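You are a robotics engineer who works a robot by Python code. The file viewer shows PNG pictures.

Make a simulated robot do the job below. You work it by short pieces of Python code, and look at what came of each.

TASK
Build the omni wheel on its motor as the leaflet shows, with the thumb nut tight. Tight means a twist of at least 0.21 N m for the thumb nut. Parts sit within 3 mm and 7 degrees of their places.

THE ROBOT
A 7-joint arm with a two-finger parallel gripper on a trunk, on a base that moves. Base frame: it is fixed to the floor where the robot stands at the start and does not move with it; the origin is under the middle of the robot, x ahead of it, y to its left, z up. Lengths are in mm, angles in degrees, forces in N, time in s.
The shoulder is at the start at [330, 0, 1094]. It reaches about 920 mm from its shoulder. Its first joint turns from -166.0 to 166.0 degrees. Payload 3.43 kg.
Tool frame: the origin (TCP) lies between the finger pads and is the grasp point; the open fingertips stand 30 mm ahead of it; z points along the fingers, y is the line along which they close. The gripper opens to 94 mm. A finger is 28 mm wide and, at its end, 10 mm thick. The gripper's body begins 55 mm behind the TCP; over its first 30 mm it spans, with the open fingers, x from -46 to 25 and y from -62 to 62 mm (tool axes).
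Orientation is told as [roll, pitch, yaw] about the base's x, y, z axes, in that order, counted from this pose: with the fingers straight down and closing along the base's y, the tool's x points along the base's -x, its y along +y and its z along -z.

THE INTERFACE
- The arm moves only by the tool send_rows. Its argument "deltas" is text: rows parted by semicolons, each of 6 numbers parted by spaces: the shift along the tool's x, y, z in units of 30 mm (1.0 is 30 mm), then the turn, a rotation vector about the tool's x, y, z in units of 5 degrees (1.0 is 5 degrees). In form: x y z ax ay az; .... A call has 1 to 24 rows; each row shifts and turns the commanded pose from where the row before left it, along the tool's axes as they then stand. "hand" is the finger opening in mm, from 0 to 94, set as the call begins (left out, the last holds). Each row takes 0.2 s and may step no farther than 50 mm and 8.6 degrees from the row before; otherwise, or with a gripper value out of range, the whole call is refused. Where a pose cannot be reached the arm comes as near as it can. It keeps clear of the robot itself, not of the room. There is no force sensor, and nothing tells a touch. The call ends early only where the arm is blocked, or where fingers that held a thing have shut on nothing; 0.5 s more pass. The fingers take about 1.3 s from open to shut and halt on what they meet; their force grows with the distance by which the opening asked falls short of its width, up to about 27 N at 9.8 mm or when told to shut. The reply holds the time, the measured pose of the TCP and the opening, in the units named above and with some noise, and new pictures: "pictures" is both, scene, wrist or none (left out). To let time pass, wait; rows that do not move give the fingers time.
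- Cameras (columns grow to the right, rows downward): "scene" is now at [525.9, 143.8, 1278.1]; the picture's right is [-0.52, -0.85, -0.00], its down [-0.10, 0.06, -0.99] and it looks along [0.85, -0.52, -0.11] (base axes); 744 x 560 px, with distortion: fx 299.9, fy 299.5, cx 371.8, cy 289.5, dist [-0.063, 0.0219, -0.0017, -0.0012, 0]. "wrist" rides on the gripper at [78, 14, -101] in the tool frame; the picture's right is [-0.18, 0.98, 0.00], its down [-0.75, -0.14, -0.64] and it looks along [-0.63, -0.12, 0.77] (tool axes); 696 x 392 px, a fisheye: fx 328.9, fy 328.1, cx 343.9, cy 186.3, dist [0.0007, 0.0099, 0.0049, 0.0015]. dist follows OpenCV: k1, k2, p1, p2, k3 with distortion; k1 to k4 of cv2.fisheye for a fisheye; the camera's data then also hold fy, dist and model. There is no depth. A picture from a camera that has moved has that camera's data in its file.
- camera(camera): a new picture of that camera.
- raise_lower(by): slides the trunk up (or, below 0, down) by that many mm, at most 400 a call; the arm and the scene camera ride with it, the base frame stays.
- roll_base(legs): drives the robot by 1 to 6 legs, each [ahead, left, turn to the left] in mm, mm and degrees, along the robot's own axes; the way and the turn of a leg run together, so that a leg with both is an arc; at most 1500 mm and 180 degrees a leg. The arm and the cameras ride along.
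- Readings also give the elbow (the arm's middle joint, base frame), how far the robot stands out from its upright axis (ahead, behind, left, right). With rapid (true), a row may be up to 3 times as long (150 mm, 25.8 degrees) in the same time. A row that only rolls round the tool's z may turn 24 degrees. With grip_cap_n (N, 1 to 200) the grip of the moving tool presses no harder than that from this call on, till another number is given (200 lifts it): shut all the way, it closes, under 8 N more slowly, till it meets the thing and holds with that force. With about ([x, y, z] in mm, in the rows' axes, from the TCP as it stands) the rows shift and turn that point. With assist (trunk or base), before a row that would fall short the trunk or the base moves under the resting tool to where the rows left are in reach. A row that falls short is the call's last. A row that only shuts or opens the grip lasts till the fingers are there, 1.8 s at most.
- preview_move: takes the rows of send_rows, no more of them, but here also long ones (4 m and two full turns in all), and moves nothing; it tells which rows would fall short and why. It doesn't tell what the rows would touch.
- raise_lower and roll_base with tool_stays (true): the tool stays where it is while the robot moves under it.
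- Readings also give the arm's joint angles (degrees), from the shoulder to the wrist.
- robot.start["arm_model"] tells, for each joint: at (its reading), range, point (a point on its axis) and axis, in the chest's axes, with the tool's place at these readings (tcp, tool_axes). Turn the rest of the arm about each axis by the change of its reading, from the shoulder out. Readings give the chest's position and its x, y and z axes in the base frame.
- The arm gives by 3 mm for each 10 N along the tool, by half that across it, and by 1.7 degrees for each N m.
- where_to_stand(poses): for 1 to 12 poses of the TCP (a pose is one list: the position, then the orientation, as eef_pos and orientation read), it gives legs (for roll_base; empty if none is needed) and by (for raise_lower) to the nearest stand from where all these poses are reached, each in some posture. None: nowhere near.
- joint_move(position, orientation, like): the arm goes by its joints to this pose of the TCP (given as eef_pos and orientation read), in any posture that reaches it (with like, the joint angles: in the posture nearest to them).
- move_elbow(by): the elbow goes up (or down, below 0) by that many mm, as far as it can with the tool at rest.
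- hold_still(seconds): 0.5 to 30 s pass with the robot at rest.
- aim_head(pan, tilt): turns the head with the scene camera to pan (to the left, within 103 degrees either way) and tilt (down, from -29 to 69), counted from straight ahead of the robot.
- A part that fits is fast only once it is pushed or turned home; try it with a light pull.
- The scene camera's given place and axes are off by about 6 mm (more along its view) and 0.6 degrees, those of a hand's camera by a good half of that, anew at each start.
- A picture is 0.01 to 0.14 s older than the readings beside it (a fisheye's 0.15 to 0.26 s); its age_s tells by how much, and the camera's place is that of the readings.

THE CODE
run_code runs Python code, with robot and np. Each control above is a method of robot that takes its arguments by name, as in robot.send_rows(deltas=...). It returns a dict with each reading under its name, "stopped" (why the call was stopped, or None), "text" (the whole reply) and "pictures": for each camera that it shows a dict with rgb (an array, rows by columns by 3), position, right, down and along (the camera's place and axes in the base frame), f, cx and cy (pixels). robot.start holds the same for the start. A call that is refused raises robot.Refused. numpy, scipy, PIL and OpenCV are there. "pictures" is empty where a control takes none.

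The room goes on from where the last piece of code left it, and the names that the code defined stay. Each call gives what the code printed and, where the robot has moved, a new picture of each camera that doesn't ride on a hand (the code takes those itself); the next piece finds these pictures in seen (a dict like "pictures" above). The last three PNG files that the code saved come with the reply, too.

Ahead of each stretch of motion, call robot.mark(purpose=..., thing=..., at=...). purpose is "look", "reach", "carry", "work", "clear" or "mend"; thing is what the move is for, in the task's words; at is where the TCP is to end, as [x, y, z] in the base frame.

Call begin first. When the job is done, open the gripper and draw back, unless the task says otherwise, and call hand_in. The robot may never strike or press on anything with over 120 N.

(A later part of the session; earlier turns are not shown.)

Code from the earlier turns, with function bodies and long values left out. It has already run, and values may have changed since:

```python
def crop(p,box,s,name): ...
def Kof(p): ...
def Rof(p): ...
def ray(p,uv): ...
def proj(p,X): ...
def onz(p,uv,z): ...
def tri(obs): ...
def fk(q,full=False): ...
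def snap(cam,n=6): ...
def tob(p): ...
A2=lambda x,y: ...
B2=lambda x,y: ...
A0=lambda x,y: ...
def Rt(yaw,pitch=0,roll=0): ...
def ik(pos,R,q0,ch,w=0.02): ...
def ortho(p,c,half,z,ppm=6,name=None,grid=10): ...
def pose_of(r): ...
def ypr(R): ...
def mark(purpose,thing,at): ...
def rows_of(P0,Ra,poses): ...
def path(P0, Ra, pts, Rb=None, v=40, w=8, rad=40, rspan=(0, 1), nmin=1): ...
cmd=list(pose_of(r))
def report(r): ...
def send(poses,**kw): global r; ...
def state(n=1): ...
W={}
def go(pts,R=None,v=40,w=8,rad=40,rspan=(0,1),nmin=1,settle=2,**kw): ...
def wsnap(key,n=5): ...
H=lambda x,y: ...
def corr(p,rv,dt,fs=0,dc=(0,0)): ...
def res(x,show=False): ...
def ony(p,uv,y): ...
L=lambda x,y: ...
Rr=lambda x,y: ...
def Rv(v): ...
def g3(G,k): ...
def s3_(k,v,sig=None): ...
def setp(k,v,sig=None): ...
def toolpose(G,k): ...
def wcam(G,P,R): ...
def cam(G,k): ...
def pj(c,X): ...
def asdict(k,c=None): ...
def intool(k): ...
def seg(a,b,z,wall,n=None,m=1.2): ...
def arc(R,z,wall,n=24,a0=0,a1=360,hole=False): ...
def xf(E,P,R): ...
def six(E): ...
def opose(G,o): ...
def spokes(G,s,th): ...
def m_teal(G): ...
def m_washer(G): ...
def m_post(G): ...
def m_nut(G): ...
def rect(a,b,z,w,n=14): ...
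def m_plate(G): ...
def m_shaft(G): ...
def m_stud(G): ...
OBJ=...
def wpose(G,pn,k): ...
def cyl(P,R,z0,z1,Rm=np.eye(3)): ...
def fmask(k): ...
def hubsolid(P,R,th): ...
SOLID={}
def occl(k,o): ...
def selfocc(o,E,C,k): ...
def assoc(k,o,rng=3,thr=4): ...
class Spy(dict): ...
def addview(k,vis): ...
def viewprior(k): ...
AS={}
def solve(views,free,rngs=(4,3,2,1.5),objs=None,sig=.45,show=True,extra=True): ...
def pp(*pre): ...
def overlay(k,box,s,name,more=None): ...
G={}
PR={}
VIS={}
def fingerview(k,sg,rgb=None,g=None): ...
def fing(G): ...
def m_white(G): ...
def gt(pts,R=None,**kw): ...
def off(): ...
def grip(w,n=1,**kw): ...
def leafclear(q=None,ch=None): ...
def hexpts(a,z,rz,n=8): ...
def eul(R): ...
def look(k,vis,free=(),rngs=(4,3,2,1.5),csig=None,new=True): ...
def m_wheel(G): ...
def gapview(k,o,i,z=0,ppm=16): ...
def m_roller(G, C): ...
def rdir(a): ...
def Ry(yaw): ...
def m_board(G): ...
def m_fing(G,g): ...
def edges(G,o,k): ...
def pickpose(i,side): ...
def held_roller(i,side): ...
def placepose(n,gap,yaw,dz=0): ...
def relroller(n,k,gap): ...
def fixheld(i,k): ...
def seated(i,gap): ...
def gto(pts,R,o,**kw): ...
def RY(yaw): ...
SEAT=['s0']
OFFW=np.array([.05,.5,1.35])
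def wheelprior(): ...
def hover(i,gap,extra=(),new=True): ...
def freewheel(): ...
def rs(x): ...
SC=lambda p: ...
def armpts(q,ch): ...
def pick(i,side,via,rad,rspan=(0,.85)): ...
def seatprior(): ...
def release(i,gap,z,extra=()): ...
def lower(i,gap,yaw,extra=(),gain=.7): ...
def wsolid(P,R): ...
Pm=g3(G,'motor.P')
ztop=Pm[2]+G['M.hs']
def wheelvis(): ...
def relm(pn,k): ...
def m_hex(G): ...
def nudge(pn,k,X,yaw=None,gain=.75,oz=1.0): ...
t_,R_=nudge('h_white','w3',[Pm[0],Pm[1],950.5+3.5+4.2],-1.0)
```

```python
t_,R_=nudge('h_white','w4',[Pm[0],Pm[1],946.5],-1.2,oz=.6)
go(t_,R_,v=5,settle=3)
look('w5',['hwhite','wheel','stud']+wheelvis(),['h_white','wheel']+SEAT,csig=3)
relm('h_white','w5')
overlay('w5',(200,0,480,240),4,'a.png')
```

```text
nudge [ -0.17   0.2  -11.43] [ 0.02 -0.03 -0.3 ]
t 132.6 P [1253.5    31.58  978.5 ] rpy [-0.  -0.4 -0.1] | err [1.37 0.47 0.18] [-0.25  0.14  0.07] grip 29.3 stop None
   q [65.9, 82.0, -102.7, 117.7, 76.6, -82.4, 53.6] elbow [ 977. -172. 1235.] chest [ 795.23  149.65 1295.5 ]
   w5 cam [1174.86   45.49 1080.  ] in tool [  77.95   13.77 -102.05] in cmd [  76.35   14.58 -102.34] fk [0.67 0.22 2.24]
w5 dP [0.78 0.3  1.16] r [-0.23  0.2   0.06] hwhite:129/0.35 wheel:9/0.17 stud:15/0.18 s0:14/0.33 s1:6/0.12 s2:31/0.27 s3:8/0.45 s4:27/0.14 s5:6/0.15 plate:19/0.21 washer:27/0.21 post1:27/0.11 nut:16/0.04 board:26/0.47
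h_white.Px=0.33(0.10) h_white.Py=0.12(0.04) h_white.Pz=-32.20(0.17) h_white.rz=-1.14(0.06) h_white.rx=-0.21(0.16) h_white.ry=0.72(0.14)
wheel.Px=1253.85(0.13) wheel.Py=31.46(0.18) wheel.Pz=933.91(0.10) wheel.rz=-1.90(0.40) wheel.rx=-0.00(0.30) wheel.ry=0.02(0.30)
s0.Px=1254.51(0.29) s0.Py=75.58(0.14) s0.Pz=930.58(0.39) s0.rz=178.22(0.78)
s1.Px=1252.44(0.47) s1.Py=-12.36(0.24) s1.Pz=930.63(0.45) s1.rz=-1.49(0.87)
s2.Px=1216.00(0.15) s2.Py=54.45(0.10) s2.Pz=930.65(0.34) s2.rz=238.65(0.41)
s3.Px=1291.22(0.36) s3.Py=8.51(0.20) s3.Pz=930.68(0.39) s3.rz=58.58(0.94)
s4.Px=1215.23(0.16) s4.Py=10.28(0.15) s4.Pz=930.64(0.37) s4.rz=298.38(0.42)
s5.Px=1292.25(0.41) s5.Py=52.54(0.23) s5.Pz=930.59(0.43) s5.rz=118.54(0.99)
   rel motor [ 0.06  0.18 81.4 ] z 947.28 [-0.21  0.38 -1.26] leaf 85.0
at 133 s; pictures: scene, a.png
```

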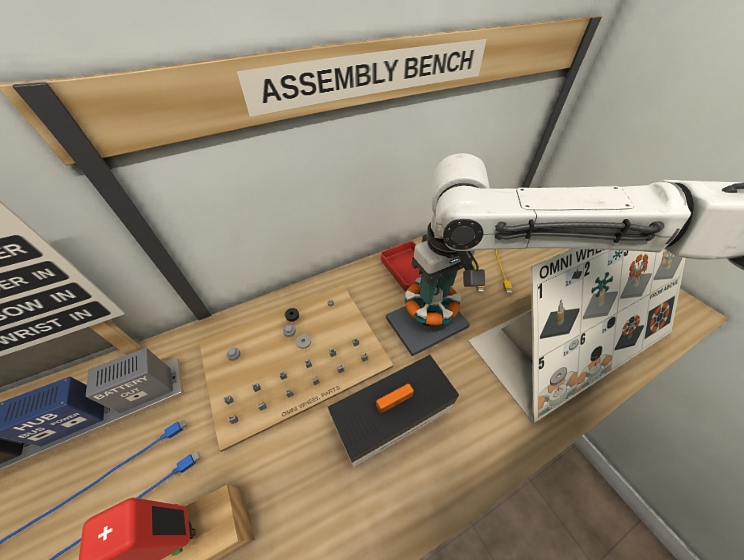

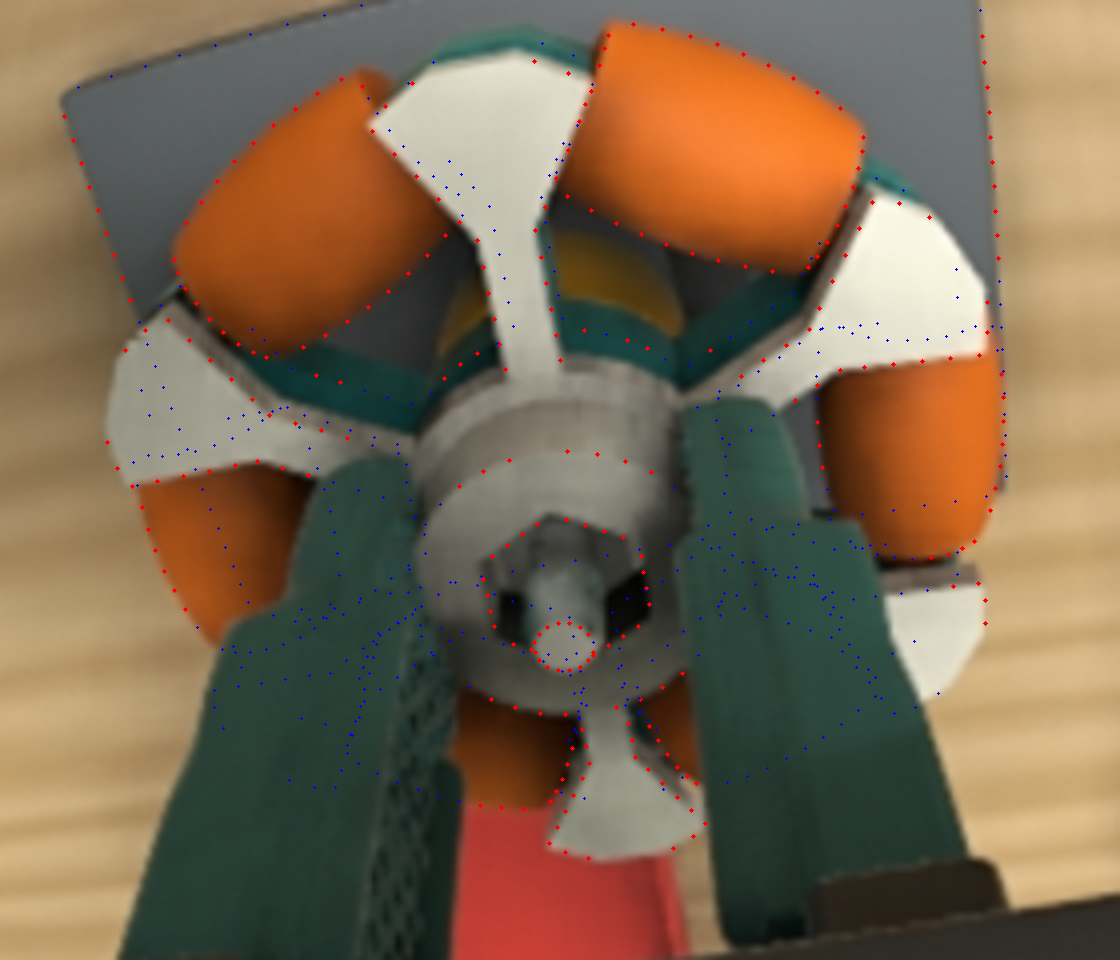

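```python
go(cmd[0]-[0,0,947.28-938.1+1.8],v=4,settle=3)
look('w6',['hwhite','stud']+wheelvis(),['h_white']+SEAT,csig=3)
relm('h_white','w6')
overlay('w6',(200,0,480,240),4,'a.png')
```

```text
t 134.3 P [1252.13   30.74  971.2 ] rpy [ 0.1 -0.6 -0. ] | err [ 0.01 -0.37  3.86] [-0.15 -0.06  0.17] grip 29.3 stop None
   q [66.0, 81.1, -103.4, 117.3, 75.5, -81.9, 53.3] elbow [ 974. -169. 1230.] chest [ 794.91  149.82 1295.6 ]
   w6 cam [1174.37   45.57 1070.5 ] in tool [  76.72   15.   -100.08] in cmd [  76.83   14.66 -103.82] fk [1.73 1.17 1.34]
w6 dP [0.76 0.14 4.16] r [-0.16 -0.02  0.12] hwhite:127/0.37 stud:16/0.23 s0:16/0.15 s1:7/0.15 s2:29/0.18 s3:3/0.27 s4:20/0.21 plate:20/0.18 washer:27/0.22 post1:29/0.13 nut:16/0.05 board:25/0.57
h_white.Px=0.35(0.11) h_white.Py=0.12(0.04) h_white.Pz=-32.19(0.18) h_white.rz=-1.16(0.06) h_white.rx=-0.20(0.18) h_white.ry=0.69(0.14)
s0.Px=1254.59(0.23) s0.Py=75.54(0.13) s0.Pz=930.72(0.39) s0.rz=178.30(0.58)
s1.Px=1252.41(0.45) s1.Py=-12.34(0.24) s1.Pz=930.60(0.44) s1.rz=-1.40(0.82)
s2.Px=1216.04(0.14) s2.Py=54.47(0.09) s2.Pz=930.71(0.34) s2.rz=238.62(0.36)
s3.Px=1291.12(0.39) s3.Py=8.29(0.48) s3.Pz=930.64(0.38) s3.rz=58.61(0.98)
s4.Px=1215.26(0.17) s4.Py=10.35(0.17) s4.Pz=930.65(0.36) s4.rz=298.37(0.39)
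s5.Px=1292.25(0.41) s5.Py=52.54(0.23) s5.Pz=930.59(0.43) s5.rz=118.54(0.99)
   rel motor [ 0.18  0.06 73.44] z 939.31 [-0.11  0.13 -1.21] leaf 77.0
at 134 s; pictures: scene, a.png
```

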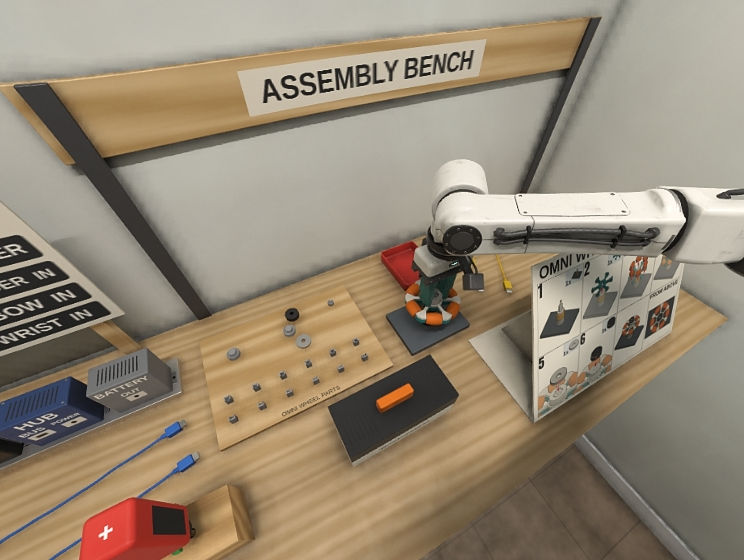

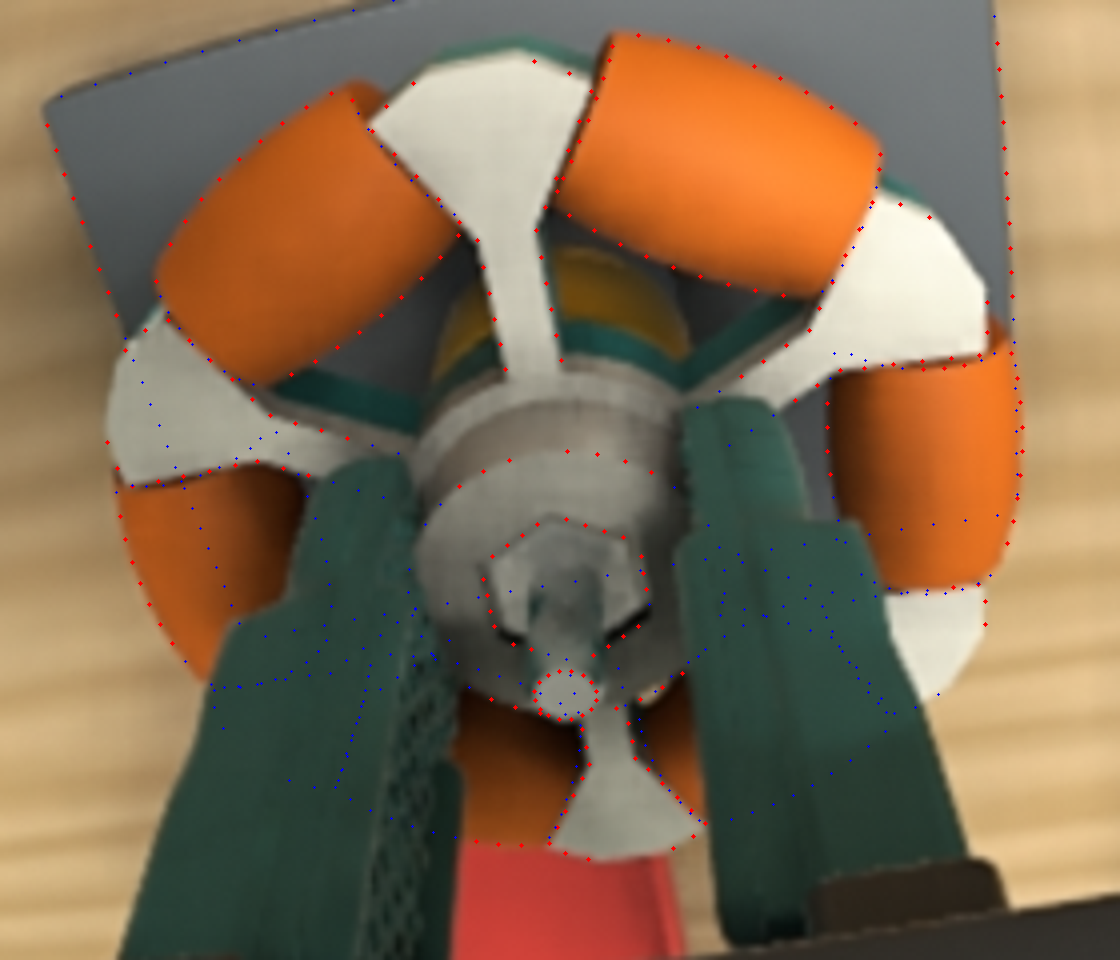

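```python
mark('clear','white upper hub',cmd[0]+[0,0,45])
go(cmd[0]+[0,0,2.6],v=4,settle=0)
grip(43)
s3_('top.P',wpose(G,'h_white','w6')[0]); G['top.rz']=-1.2; setp('top.rx',0,.5); setp('top.ry',0,.5); OBJ['top']=(m_white,'top')
SOLID['top']=(lambda k:wsolid(*opose(G,'top')),['stud','hwasher','hnut','fing','washer2','nut2'])
Pa=g3(G,'washer.P'); P0=cmd[0]+OFFW
mark('reach','washer',(Pa[0],Pa[1],890))
gto([(P0[0],P0[1],1022),(Pa[0],Pa[1],1015),(Pa[0],Pa[1],903)],Rv([0,-.2,0])@Rt(0),np.array([.2,.5,1.3]),v=36,rad=[(22,50),(130,90)],settle=3)
look('x1',['washer','post1','nut','board'],['washer'])
E=edges(G,'washer','x1')[:,:3]
overlay('x1',(240,40,460,240),5,'a.png',np.vstack([E-[0,0,4],E-[0,0,5]]))
ortho(asdict('w2'),g3(G,'nut.P'),25,G['nut.Pz'],16,'b.png',5)
```

```text
t 134.7 P [1252.13   30.74  971.2 ] rpy [ 0.1 -0.6 -0. ] | err [ 0.01 -0.37  1.26] [-0.15 -0.06  0.17] grip 29.3 stop None
   q [66.0, 81.2, -103.4, 117.4, 75.5, -81.9, 53.4] elbow [ 974. -169. 1230.] chest [ 795.27  149.79 1295.4 ]
t 135.5 P [1252.4    30.66  970.9 ] rpy [ 0.1 -0.5 -0. ] | err [ 0.28 -0.46  0.96] [-0.15  0.04  0.17] grip 43.1 stop None
   q [66.0, 81.1, -103.4, 117.3, 75.5, -81.9, 53.3] elbow [ 974. -169. 1230.] chest [ 795.31  149.7  1295.4 ]
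t 138.8 P [1329.31  289.23  903.6 ] rpy [ 0.  -0.3  0.5] | err [-0.5  -0.95  1.9 ] [-0.  -0.1  0.5] grip 43.1 stop None
   q [26.7, 74.4, -103.3, 93.7, 73.0, -78.1, 70.1] elbow [1129.   18. 1186.] chest [ 795.35  149.84 1294.9 ]
   x1 cam [1251.19  304.32 1004.  ] in tool [  77.47   15.77 -100.81] in cmd [  78.27   14.14 -102.57] fk [1.56 2.24 1.02]
x1 dP [0.05 0.2  1.92] r [ 0.01 -0.01  0.49] washer:29/0.15 post1:17/0.70 nut:3/0.16 board:65/0.27
washer.Px=1329.12(0.38) washer.Py=291.05(0.14) washer.Pz=866.09(0.57)
at 139 s; pictures: scene, a.png, b.png
```

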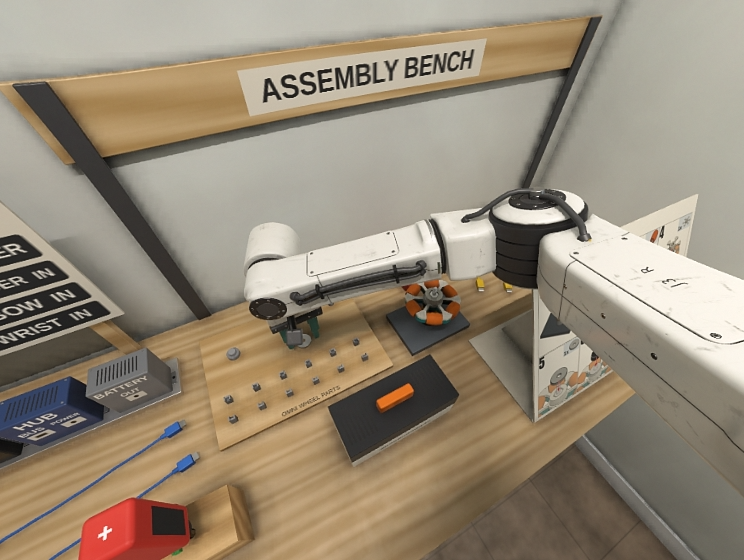

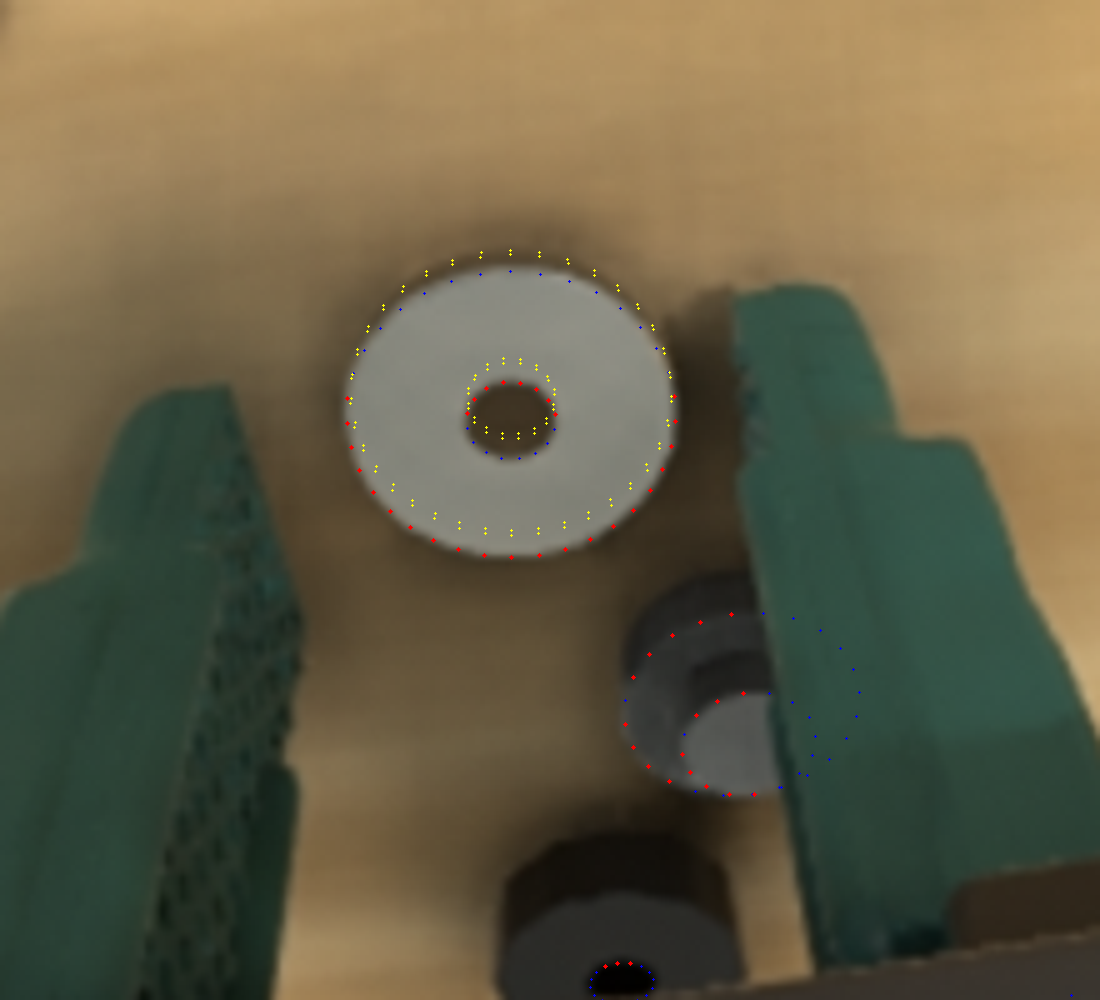

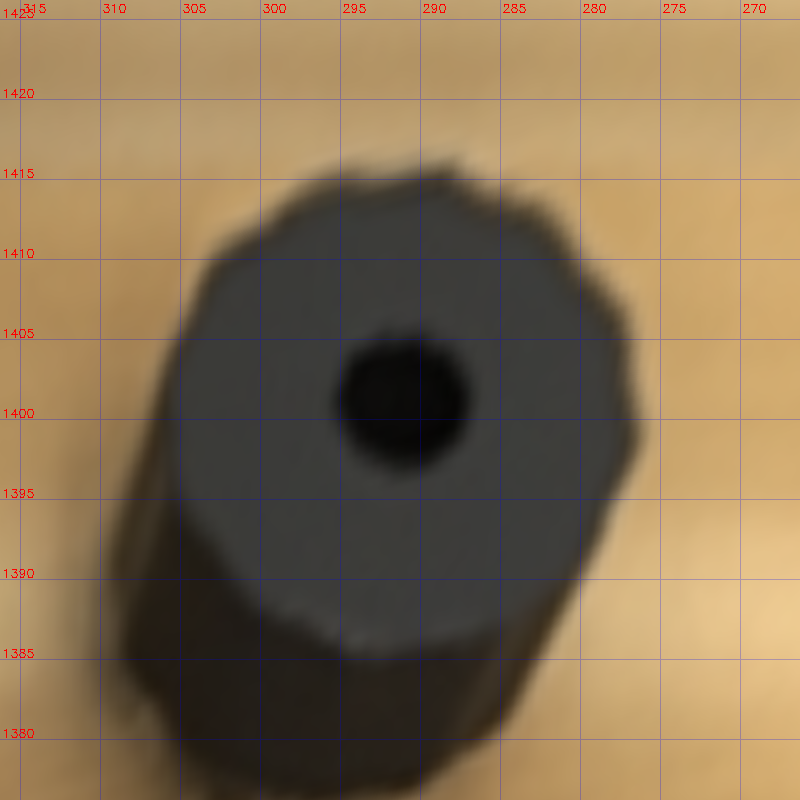

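```python
def m_washer(G): return np.vstack([arc(G['Wa.R'],0,0,48),arc(G['Wa.r'],0,0,20,hole=True)])
OBJ['washer']=(m_washer,'washer'); s3_('washer.P',Pa); PR['washer.Pz']=(Pa[2],.1)
look('x1',['washer','post1','board'],['washer','Wa'],new=False)
Pa=g3(G,'washer.P')
gto((Pa[0],Pa[1],890.3),Rv([0,-.1,0])@Rt(0),np.array([.1,.3,1.6]),v=7,settle=1)
grip(0)
OBJ['hwasher']=(m_washer,'h_washer'); s3_('h_washer.P',[0,0,-25.7]); setp('h_washer.rx',0,1); setp('h_washer.ry',0,1)
SOLID['hwasher']=(lambda k:[cyl(wpose(G,'h_washer',k)[0],16,-5,0)],['stud'])
look('x2',['hwasher','post1','board'],['h_washer'])
print(wpose(G,'h_washer','x2')[0]-Pa, g3(G,'x2.P'))
overlay('x2',(240,40,460,240),5,'a.png')
```

```text
x1 dP [-0.02  0.3   1.93] r [-0.01 -0.    0.5 ] washer:68/0.24 post1:17/0.55 board:65/0.25
washer.Px=1329.72(0.14) washer.Py=291.03(0.12) washer.Pz=864.62(0.10)
Wa.R=15.94(0.04) Wa.r=4.27(0.06)
t 140.0 P [1328.47  290.6   888.7 ] rpy [ 0.  -0.3  0.5] | err [-1.14 -0.14  0.  ] [-0.  -0.2  0.5] grip 43.1 stop None
   q [26.4, 73.1, -104.0, 92.6, 71.8, -77.3, 69.8] elbow [1126.   24. 1176.] chest [ 795.35  149.84 1294.9 ]
t 141.0 P [1328.61  292.25  889.9 ] rpy [ 0.  -0.3  0.5] | err [-1.    1.52  1.2 ] [-0.  -0.2  0.5] grip 30.1 stop None
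   q [26.3, 73.1, -103.9, 92.5, 71.9, -77.4, 69.7] elbow [1124.   27. 1177.] chest [ 795.27  149.79 1294.9 ]
   x2 cam [1251.83  305.45  989.6 ] in tool [  76.14   13.87 -100.1 ] in cmd [  77.61   14.72 -101.04] fk [1.22 0.2  1.26]
x2 dP [-0.7   0.56  1.52] r [-0.06 -0.08  0.54] hwasher:48/0.28 post1:9/0.82 board:59/0.18
h_washer.Px=0.06(0.51) h_washer.Py=0.17(0.12) h_washer.Pz=-25.05(0.87) h_washer.rx=0.17(0.62) h_washer.ry=0.15(0.78)
[-0.66  0.4   0.55] [1328.91  291.29  890.22]
at 141 s; pictures: scene, a.png
```

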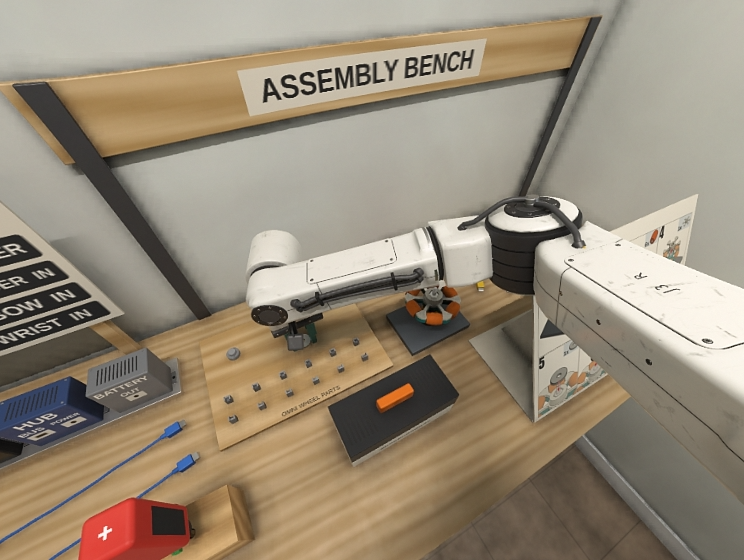

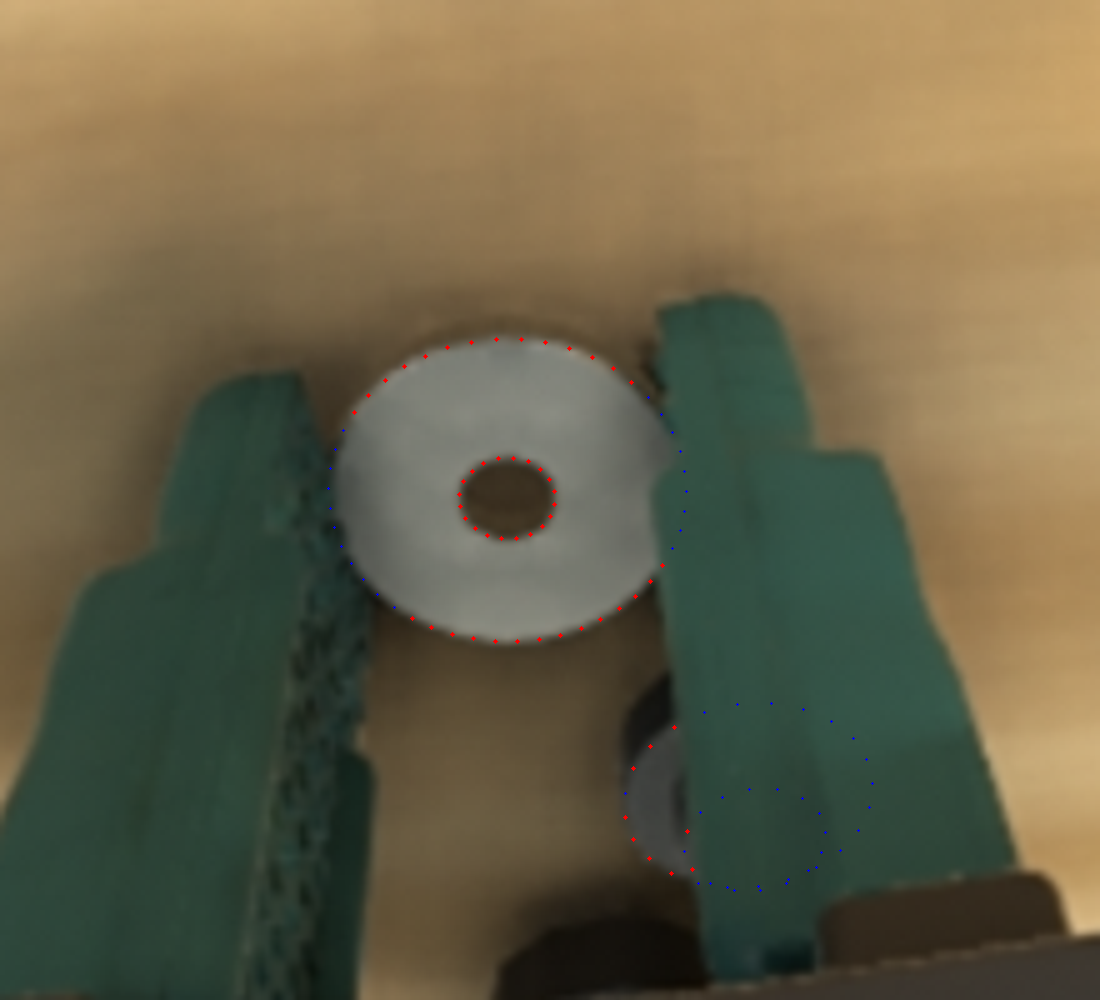

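```python
setp('h_washer.Pz',Pa[2]-G['x2.Pz'],.15); solve(['x2'],lambda a:a.startswith('h_washer'),rngs=(2,1.5)); pp('h_washer')
hp=g3(G,'h_washer.P'); P0=cmd[0]+off(); OFFW=np.array([.4,.2,.9])
tg=np.array([Pm[0]-hp[0],Pm[1]-hp[1],ztop+3+5.2-hp[2]])
mark('carry','washer',(tg[0],tg[1],952.5+5.2-hp[2]))
gto([(P0[0],P0[1],1025),(tg[0],tg[1],1028),tg],Rv([.15,-.15,0])@Rt(0),OFFW,v=36,rad=[(115,110),(50,16)],settle=3)
def topvis(): return ['top']+SEAT+['plate','post1','nut','board']
for s_ in SEAT+['stud']: SOLID[s_]=(SOLID[s_][0],SOLID[s_][1]+['hwasher','hnut','washer2','nut2'])
SOLID['top']=(SOLID['top'][0],SOLID['top'][1]+SEAT)
look('x3',['hwasher']+topvis(),['h_washer','top']+SEAT)
relm('h_washer','x3')
overlay('x3',(200,0,480,240),4,'a.png',edges(G,'stud','x3')[:,:3])
```

```text
x2 dP [-0.7   0.56  1.52] r [-0.06 -0.08  0.54] hwasher:48/0.30 post1:10/0.71 board:59/0.21
h_washer.Px=0.38(0.10) h_washer.Py=0.11(0.06) h_washer.Pz=-25.58(0.15) h_washer.rx=0.16(0.62) h_washer.ry=-0.24(0.37)
t 144.3 P [1253.67   31.9  1003.3 ] rpy [ 0.  -0.3  0.5] | err [ 1.08  0.84 -0.42] [-0.15 -0.15  0.5 ] grip 30.1 stop None
   q [66.0, 83.8, -99.7, 118.7, 79.7, -84.4, 53.2] elbow [ 977. -172. 1247.] chest [ 794.12  148.95 1294.1 ]
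   x3 cam [1175.54   45.28 1103.8 ] in tool [  77.48   14.07 -100.91] in cmd [  76.79   14.49 -100.25] fk [-0.01 -0.71  2.02]
x3 dP [0.63 0.17 0.82] r [-0.15 -0.06  0.46] hwasher:48/0.36 top:58/0.28 s0:31/0.20 s1:26/0.42 s2:30/0.22 s3:5/0.33 s4:36/0.22 s5:3/0.14 plate:27/0.18 post1:26/0.13 nut:16/0.10 board:41/0.40
h_washer.Px=0.34(0.10) h_washer.Py=0.13(0.06) h_washer.Pz=-25.57(0.15) h_washer.rx=0.24(0.63) h_washer.ry=-0.03(0.39)
top.Px=1253.50(0.25) top.Py=31.47(0.12) top.Pz=939.18(0.38) top.rz=-1.01(0.15) top.rx=-0.09(0.27) top.ry=0.06(0.26)
s0.Px=1254.25(0.25) s0.Py=75.62(0.13) s0.Pz=930.61(0.38) s0.rz=178.50(0.48)
s1.Px=1252.28(0.26) s1.Py=-12.34(0.19) s1.Pz=930.46(0.41) s1.rz=-1.61(0.56)
s2.Px=1215.95(0.21) s2.Py=54.35(0.12) s2.Pz=930.77(0.41) s2.rz=238.61(0.53)
s3.Px=1291.20(0.35) s3.Py=8.83(0.27) s3.Pz=930.62(0.42) s3.rz=58.80(0.97)
s4.Px=1215.12(0.21) s4.Py=10.51(0.14) s4.Pz=930.88(0.39) s4.rz=298.35(0.40)
s5.Px=1292.24(0.43) s5.Py=52.65(0.34) s5.Pz=930.59(0.46) s5.rz=118.50(1.00)
   rel motor [  0.28  -0.   113.09] z 978.96 [ 0.24 -0.23  0.46] leaf 106.0
at 144 s; pictures: scene, a.png
```

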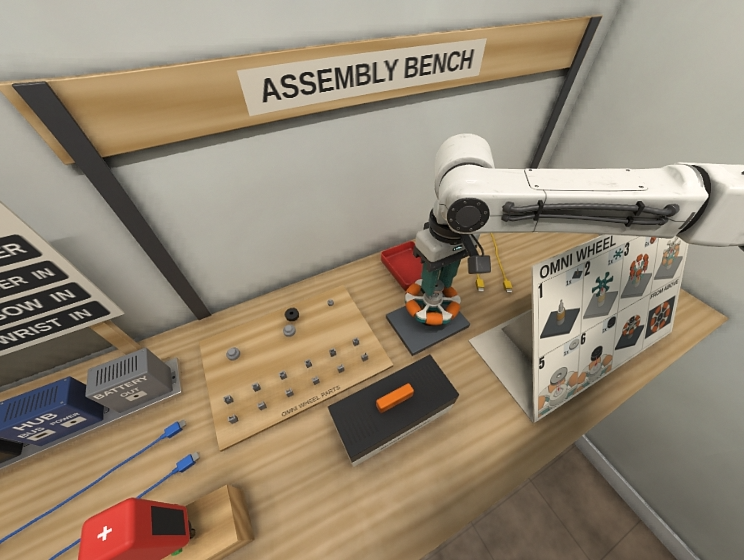

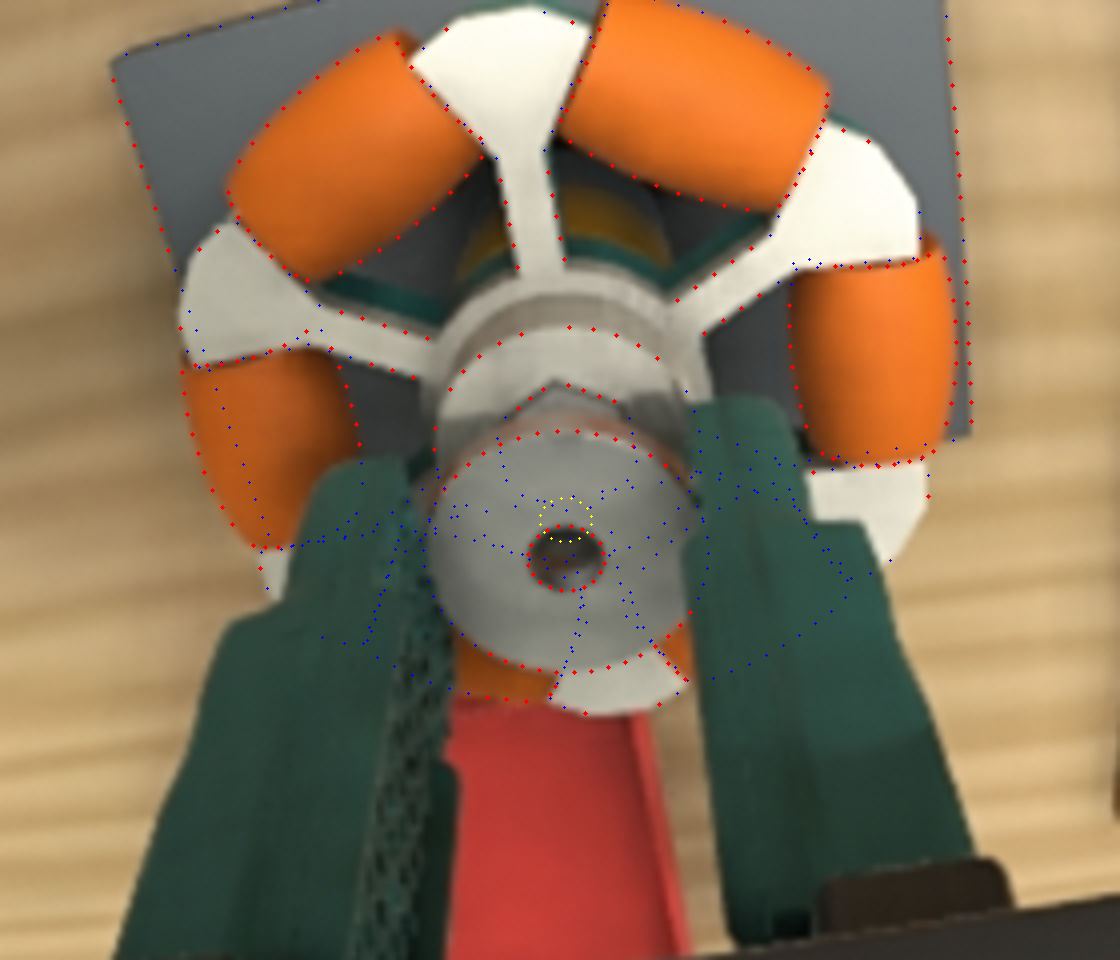

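```python
go(cmd[0]+[-.1,0,-9],v=4,settle=2)
PR['h_washer.Pz']=(PR['h_washer.Pz'][0],1); PR['h_washer.rx']=(0,4); PR['h_washer.ry']=(0,4)
look('x4',['hwasher','stud']+topvis(),['h_washer'],csig=3)
relm('h_washer','x4')
overlay('x4',(260,60,420,200),6,'a.png')
```

```text
t 145.6 P [1253.96   30.92  996.3 ] rpy [ 0.  -0.2  0.5] | err [ 1.47 -0.13  1.58] [-0.15 -0.05  0.5 ] grip 30.1 stop None
   q [65.9, 83.0, -100.5, 118.4, 78.7, -84.1, 53.1] elbow [ 978. -171. 1241.] chest [ 794.12  148.95 1294.1 ]
   x4 cam [1175.54   45.28 1095.6 ] in tool [ 77.95  15.05 -99.57] in cmd [  76.69   14.5  -101.05] fk [-0.72  1.06  0.61]
x4 dP [0.81 0.54 1.42] r [-0.15 -0.02  0.45] hwasher:48/0.21 stud:16/0.23 top:45/0.22 s0:30/0.24 s1:23/0.40 s2:32/0.20 s3:7/0.59 s4:36/0.43 s5:5/0.22 plate:22/0.16 post1:27/0.18 nut:16/0.10 board:39/0.38
h_washer.Px=-0.04(0.45) h_washer.Py=0.16(0.11) h_washer.Pz=-24.98(0.77) h_washer.rx=0.47(0.75) h_washer.ry=-0.05(0.80)
   rel motor [ -0.04   0.39 105.28] z 971.15 [ 0.47 -0.22  0.45] leaf 98.0
at 146 s; pictures: scene, a.png
```

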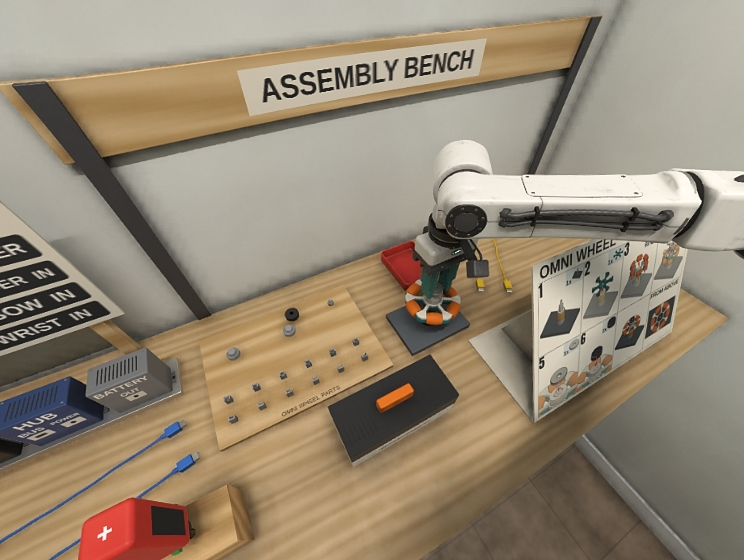

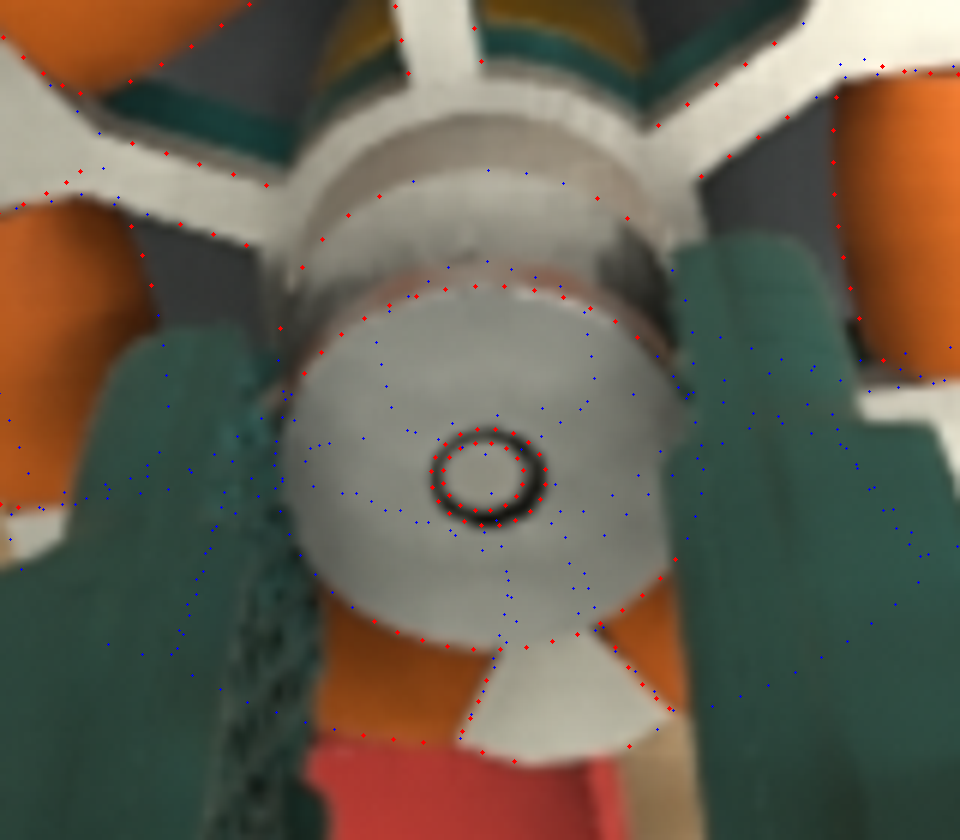

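```python
PR['h_washer.Pz']=(-25.55,.15)
go(cmd[0]+[-.2,-.2,-13.9],v=5,settle=2)
look('x5',['hwasher','stud']+topvis(),['h_washer'],csig=3)
relm('h_washer','x5')
overlay('x5',(260,60,420,200),6,'a.png')
```

```text
t 147.1 P [1254.22   31.28  982.1 ] rpy [ 0.  -0.3  0.5] | err [1.93 0.43 1.28] [-0.15 -0.15  0.5 ] grip 30.1 stop None
   q [65.8, 81.8, -101.8, 117.7, 77.1, -83.4, 52.9] elbow [ 975. -168. 1235.] chest [ 793.99  149.   1294.2 ]
   x5 cam [1176.49   44.99 1084.3 ] in tool [  77.08   14.39 -102.6 ] in cmd [  75.53   14.41 -103.64] fk [-0.95  0.75  1.5 ]
x5 dP [1.12 0.51 2.06] r [-0.17 -0.01  0.44] hwasher:43/0.22 stud:16/0.70 top:36/0.24 s0:28/0.36 s1:18/0.31 s2:36/0.20 s3:10/0.40 s4:36/0.37 s5:7/0.23 plate:19/0.11 post1:27/0.13 nut:16/0.08 board:26/0.44
h_washer.Px=0.19(0.10) h_washer.Py=0.15(0.07) h_washer.Pz=-25.54(0.15) h_washer.rx=0.59(0.78) h_washer.ry=-1.39(0.43)
   rel motor [ 0.3   0.14 91.45] z 957.33 [ 0.56 -1.56  0.43] leaf 86.0
at 147 s; pictures: scene, a.png
```

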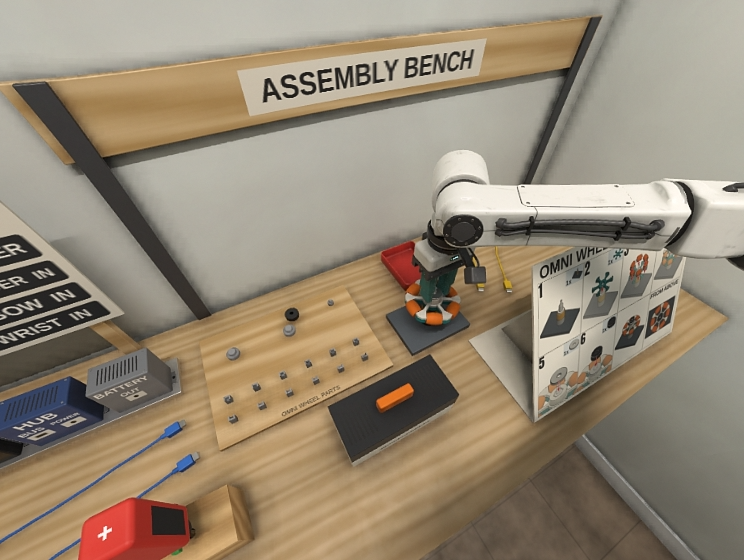

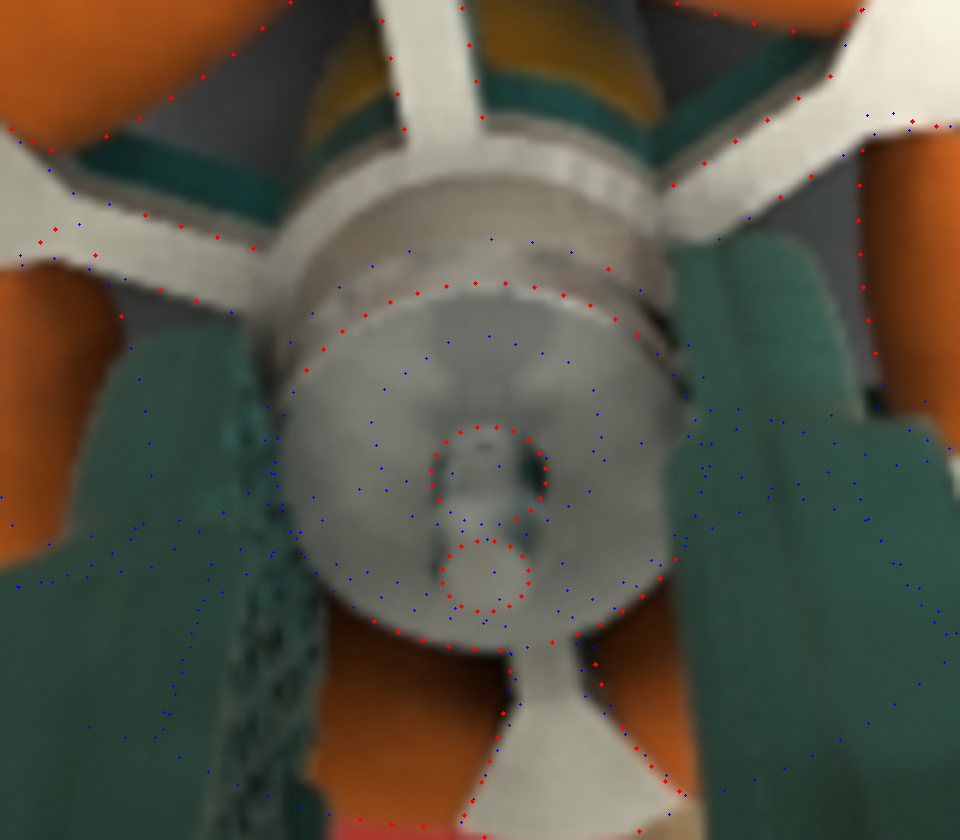

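```python
mark('clear','washer',cmd[0]+[0,0,35])
grip(42)
s3_('washer2.P',wpose(G,'h_washer','x5')[0]); OBJ['washer2']=(m_washer,'washer2'); SOLID['washer2']=(lambda k:[cyl(g3(G,'washer2.P'),16,-5,0)],['stud','hnut','nut2'])
Pn=g3(G,'nut.P'); P0=cmd[0]+OFFW
mark('reach','thumb nut',(Pn[0],Pn[1],892.3))
gto([(P0[0],P0[1],1025),(Pn[0],Pn[1],1010),(Pn[0],Pn[1],912)],Rv([0,-.2,0])@Rt(96),np.array([.1,.5,1.5]),v=36,w=8.4,rad=[(22,50),(150,80)],settle=3,rspan=(.08,.92))
def m_nut(G):
    a=G['Nu.a']; e=a*np.tan(np.radians(15))
    return np.vstack([arc(G['Nu.r'],0,0,20,hole=True)]+[xf(seg((a,-e),(a,e),0,0,3,1.2),0,Rv([0,0,30*i])) for i in range(12)])
setp('Nu.a',14.3,.5); G['nut.rz']=6; OBJ['nutf']=(m_nut,'nut'); PR['nut.Pz']=(Pn[2],.2)
look('n1',['nutf','post1','board'],['nut','Nu'])
overlay('n1',(0,0,696,392),2,'a.png')
E=edges(G,'nutf','n1')[20:,:3]
W['n1']['rgb']=(255*(W['n1']['rgbf']/255.)**.6).astype(np.uint8)
overlay('n1',(280,60,400,180),8,'b.png',E-[0,0,15])
```

```text
t 148.1 P [1254.23   31.06  982.3 ] rpy [ 0.  -0.2  0.5] | err [1.94 0.21 1.48] [-0.15 -0.05  0.5 ] grip 42.2 stop None
   q [65.8, 81.7, -101.9, 117.6, 76.9, -83.3, 52.9] elbow [ 975. -173. 1233.] chest [ 794.12  148.95 1294.1 ]
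t 152.0 P [1400.26  291.28  912.3 ] rpy [ 0.   0.1 95.9] | err [-0.84  0.51  1.8 ] [ 0.2   0.08 -0.1 ] grip 42.2 stop None
   q [17.6, 77.6, -102.2, 73.8, 81.0, -75.2, -37.4] elbow [1146.   74. 1205.] chest [ 794.17  149.09 1294.5 ]
   n1 cam [1396.42  213.92 1012.2 ] in tool [ 76.72  11.76 -99.77] in cmd [  75.97   12.33 -101.72] fk [ 0.1   0.57 -0.35]
n1 dP [-0.56  0.79  0.88] r [-0.16  0.15 -0.07] nutf:56/0.31 post1:2/0.73 board:37/0.19
nut.Px=1400.96(0.11) nut.Py=290.63(0.44) nut.Pz=874.36(0.20) nut.rz=6.35(1.22)
Nu.r=4.13(0.06) Nu.a=14.63(0.06)
at 152 s; pictures: scene, a.png, b.png
```

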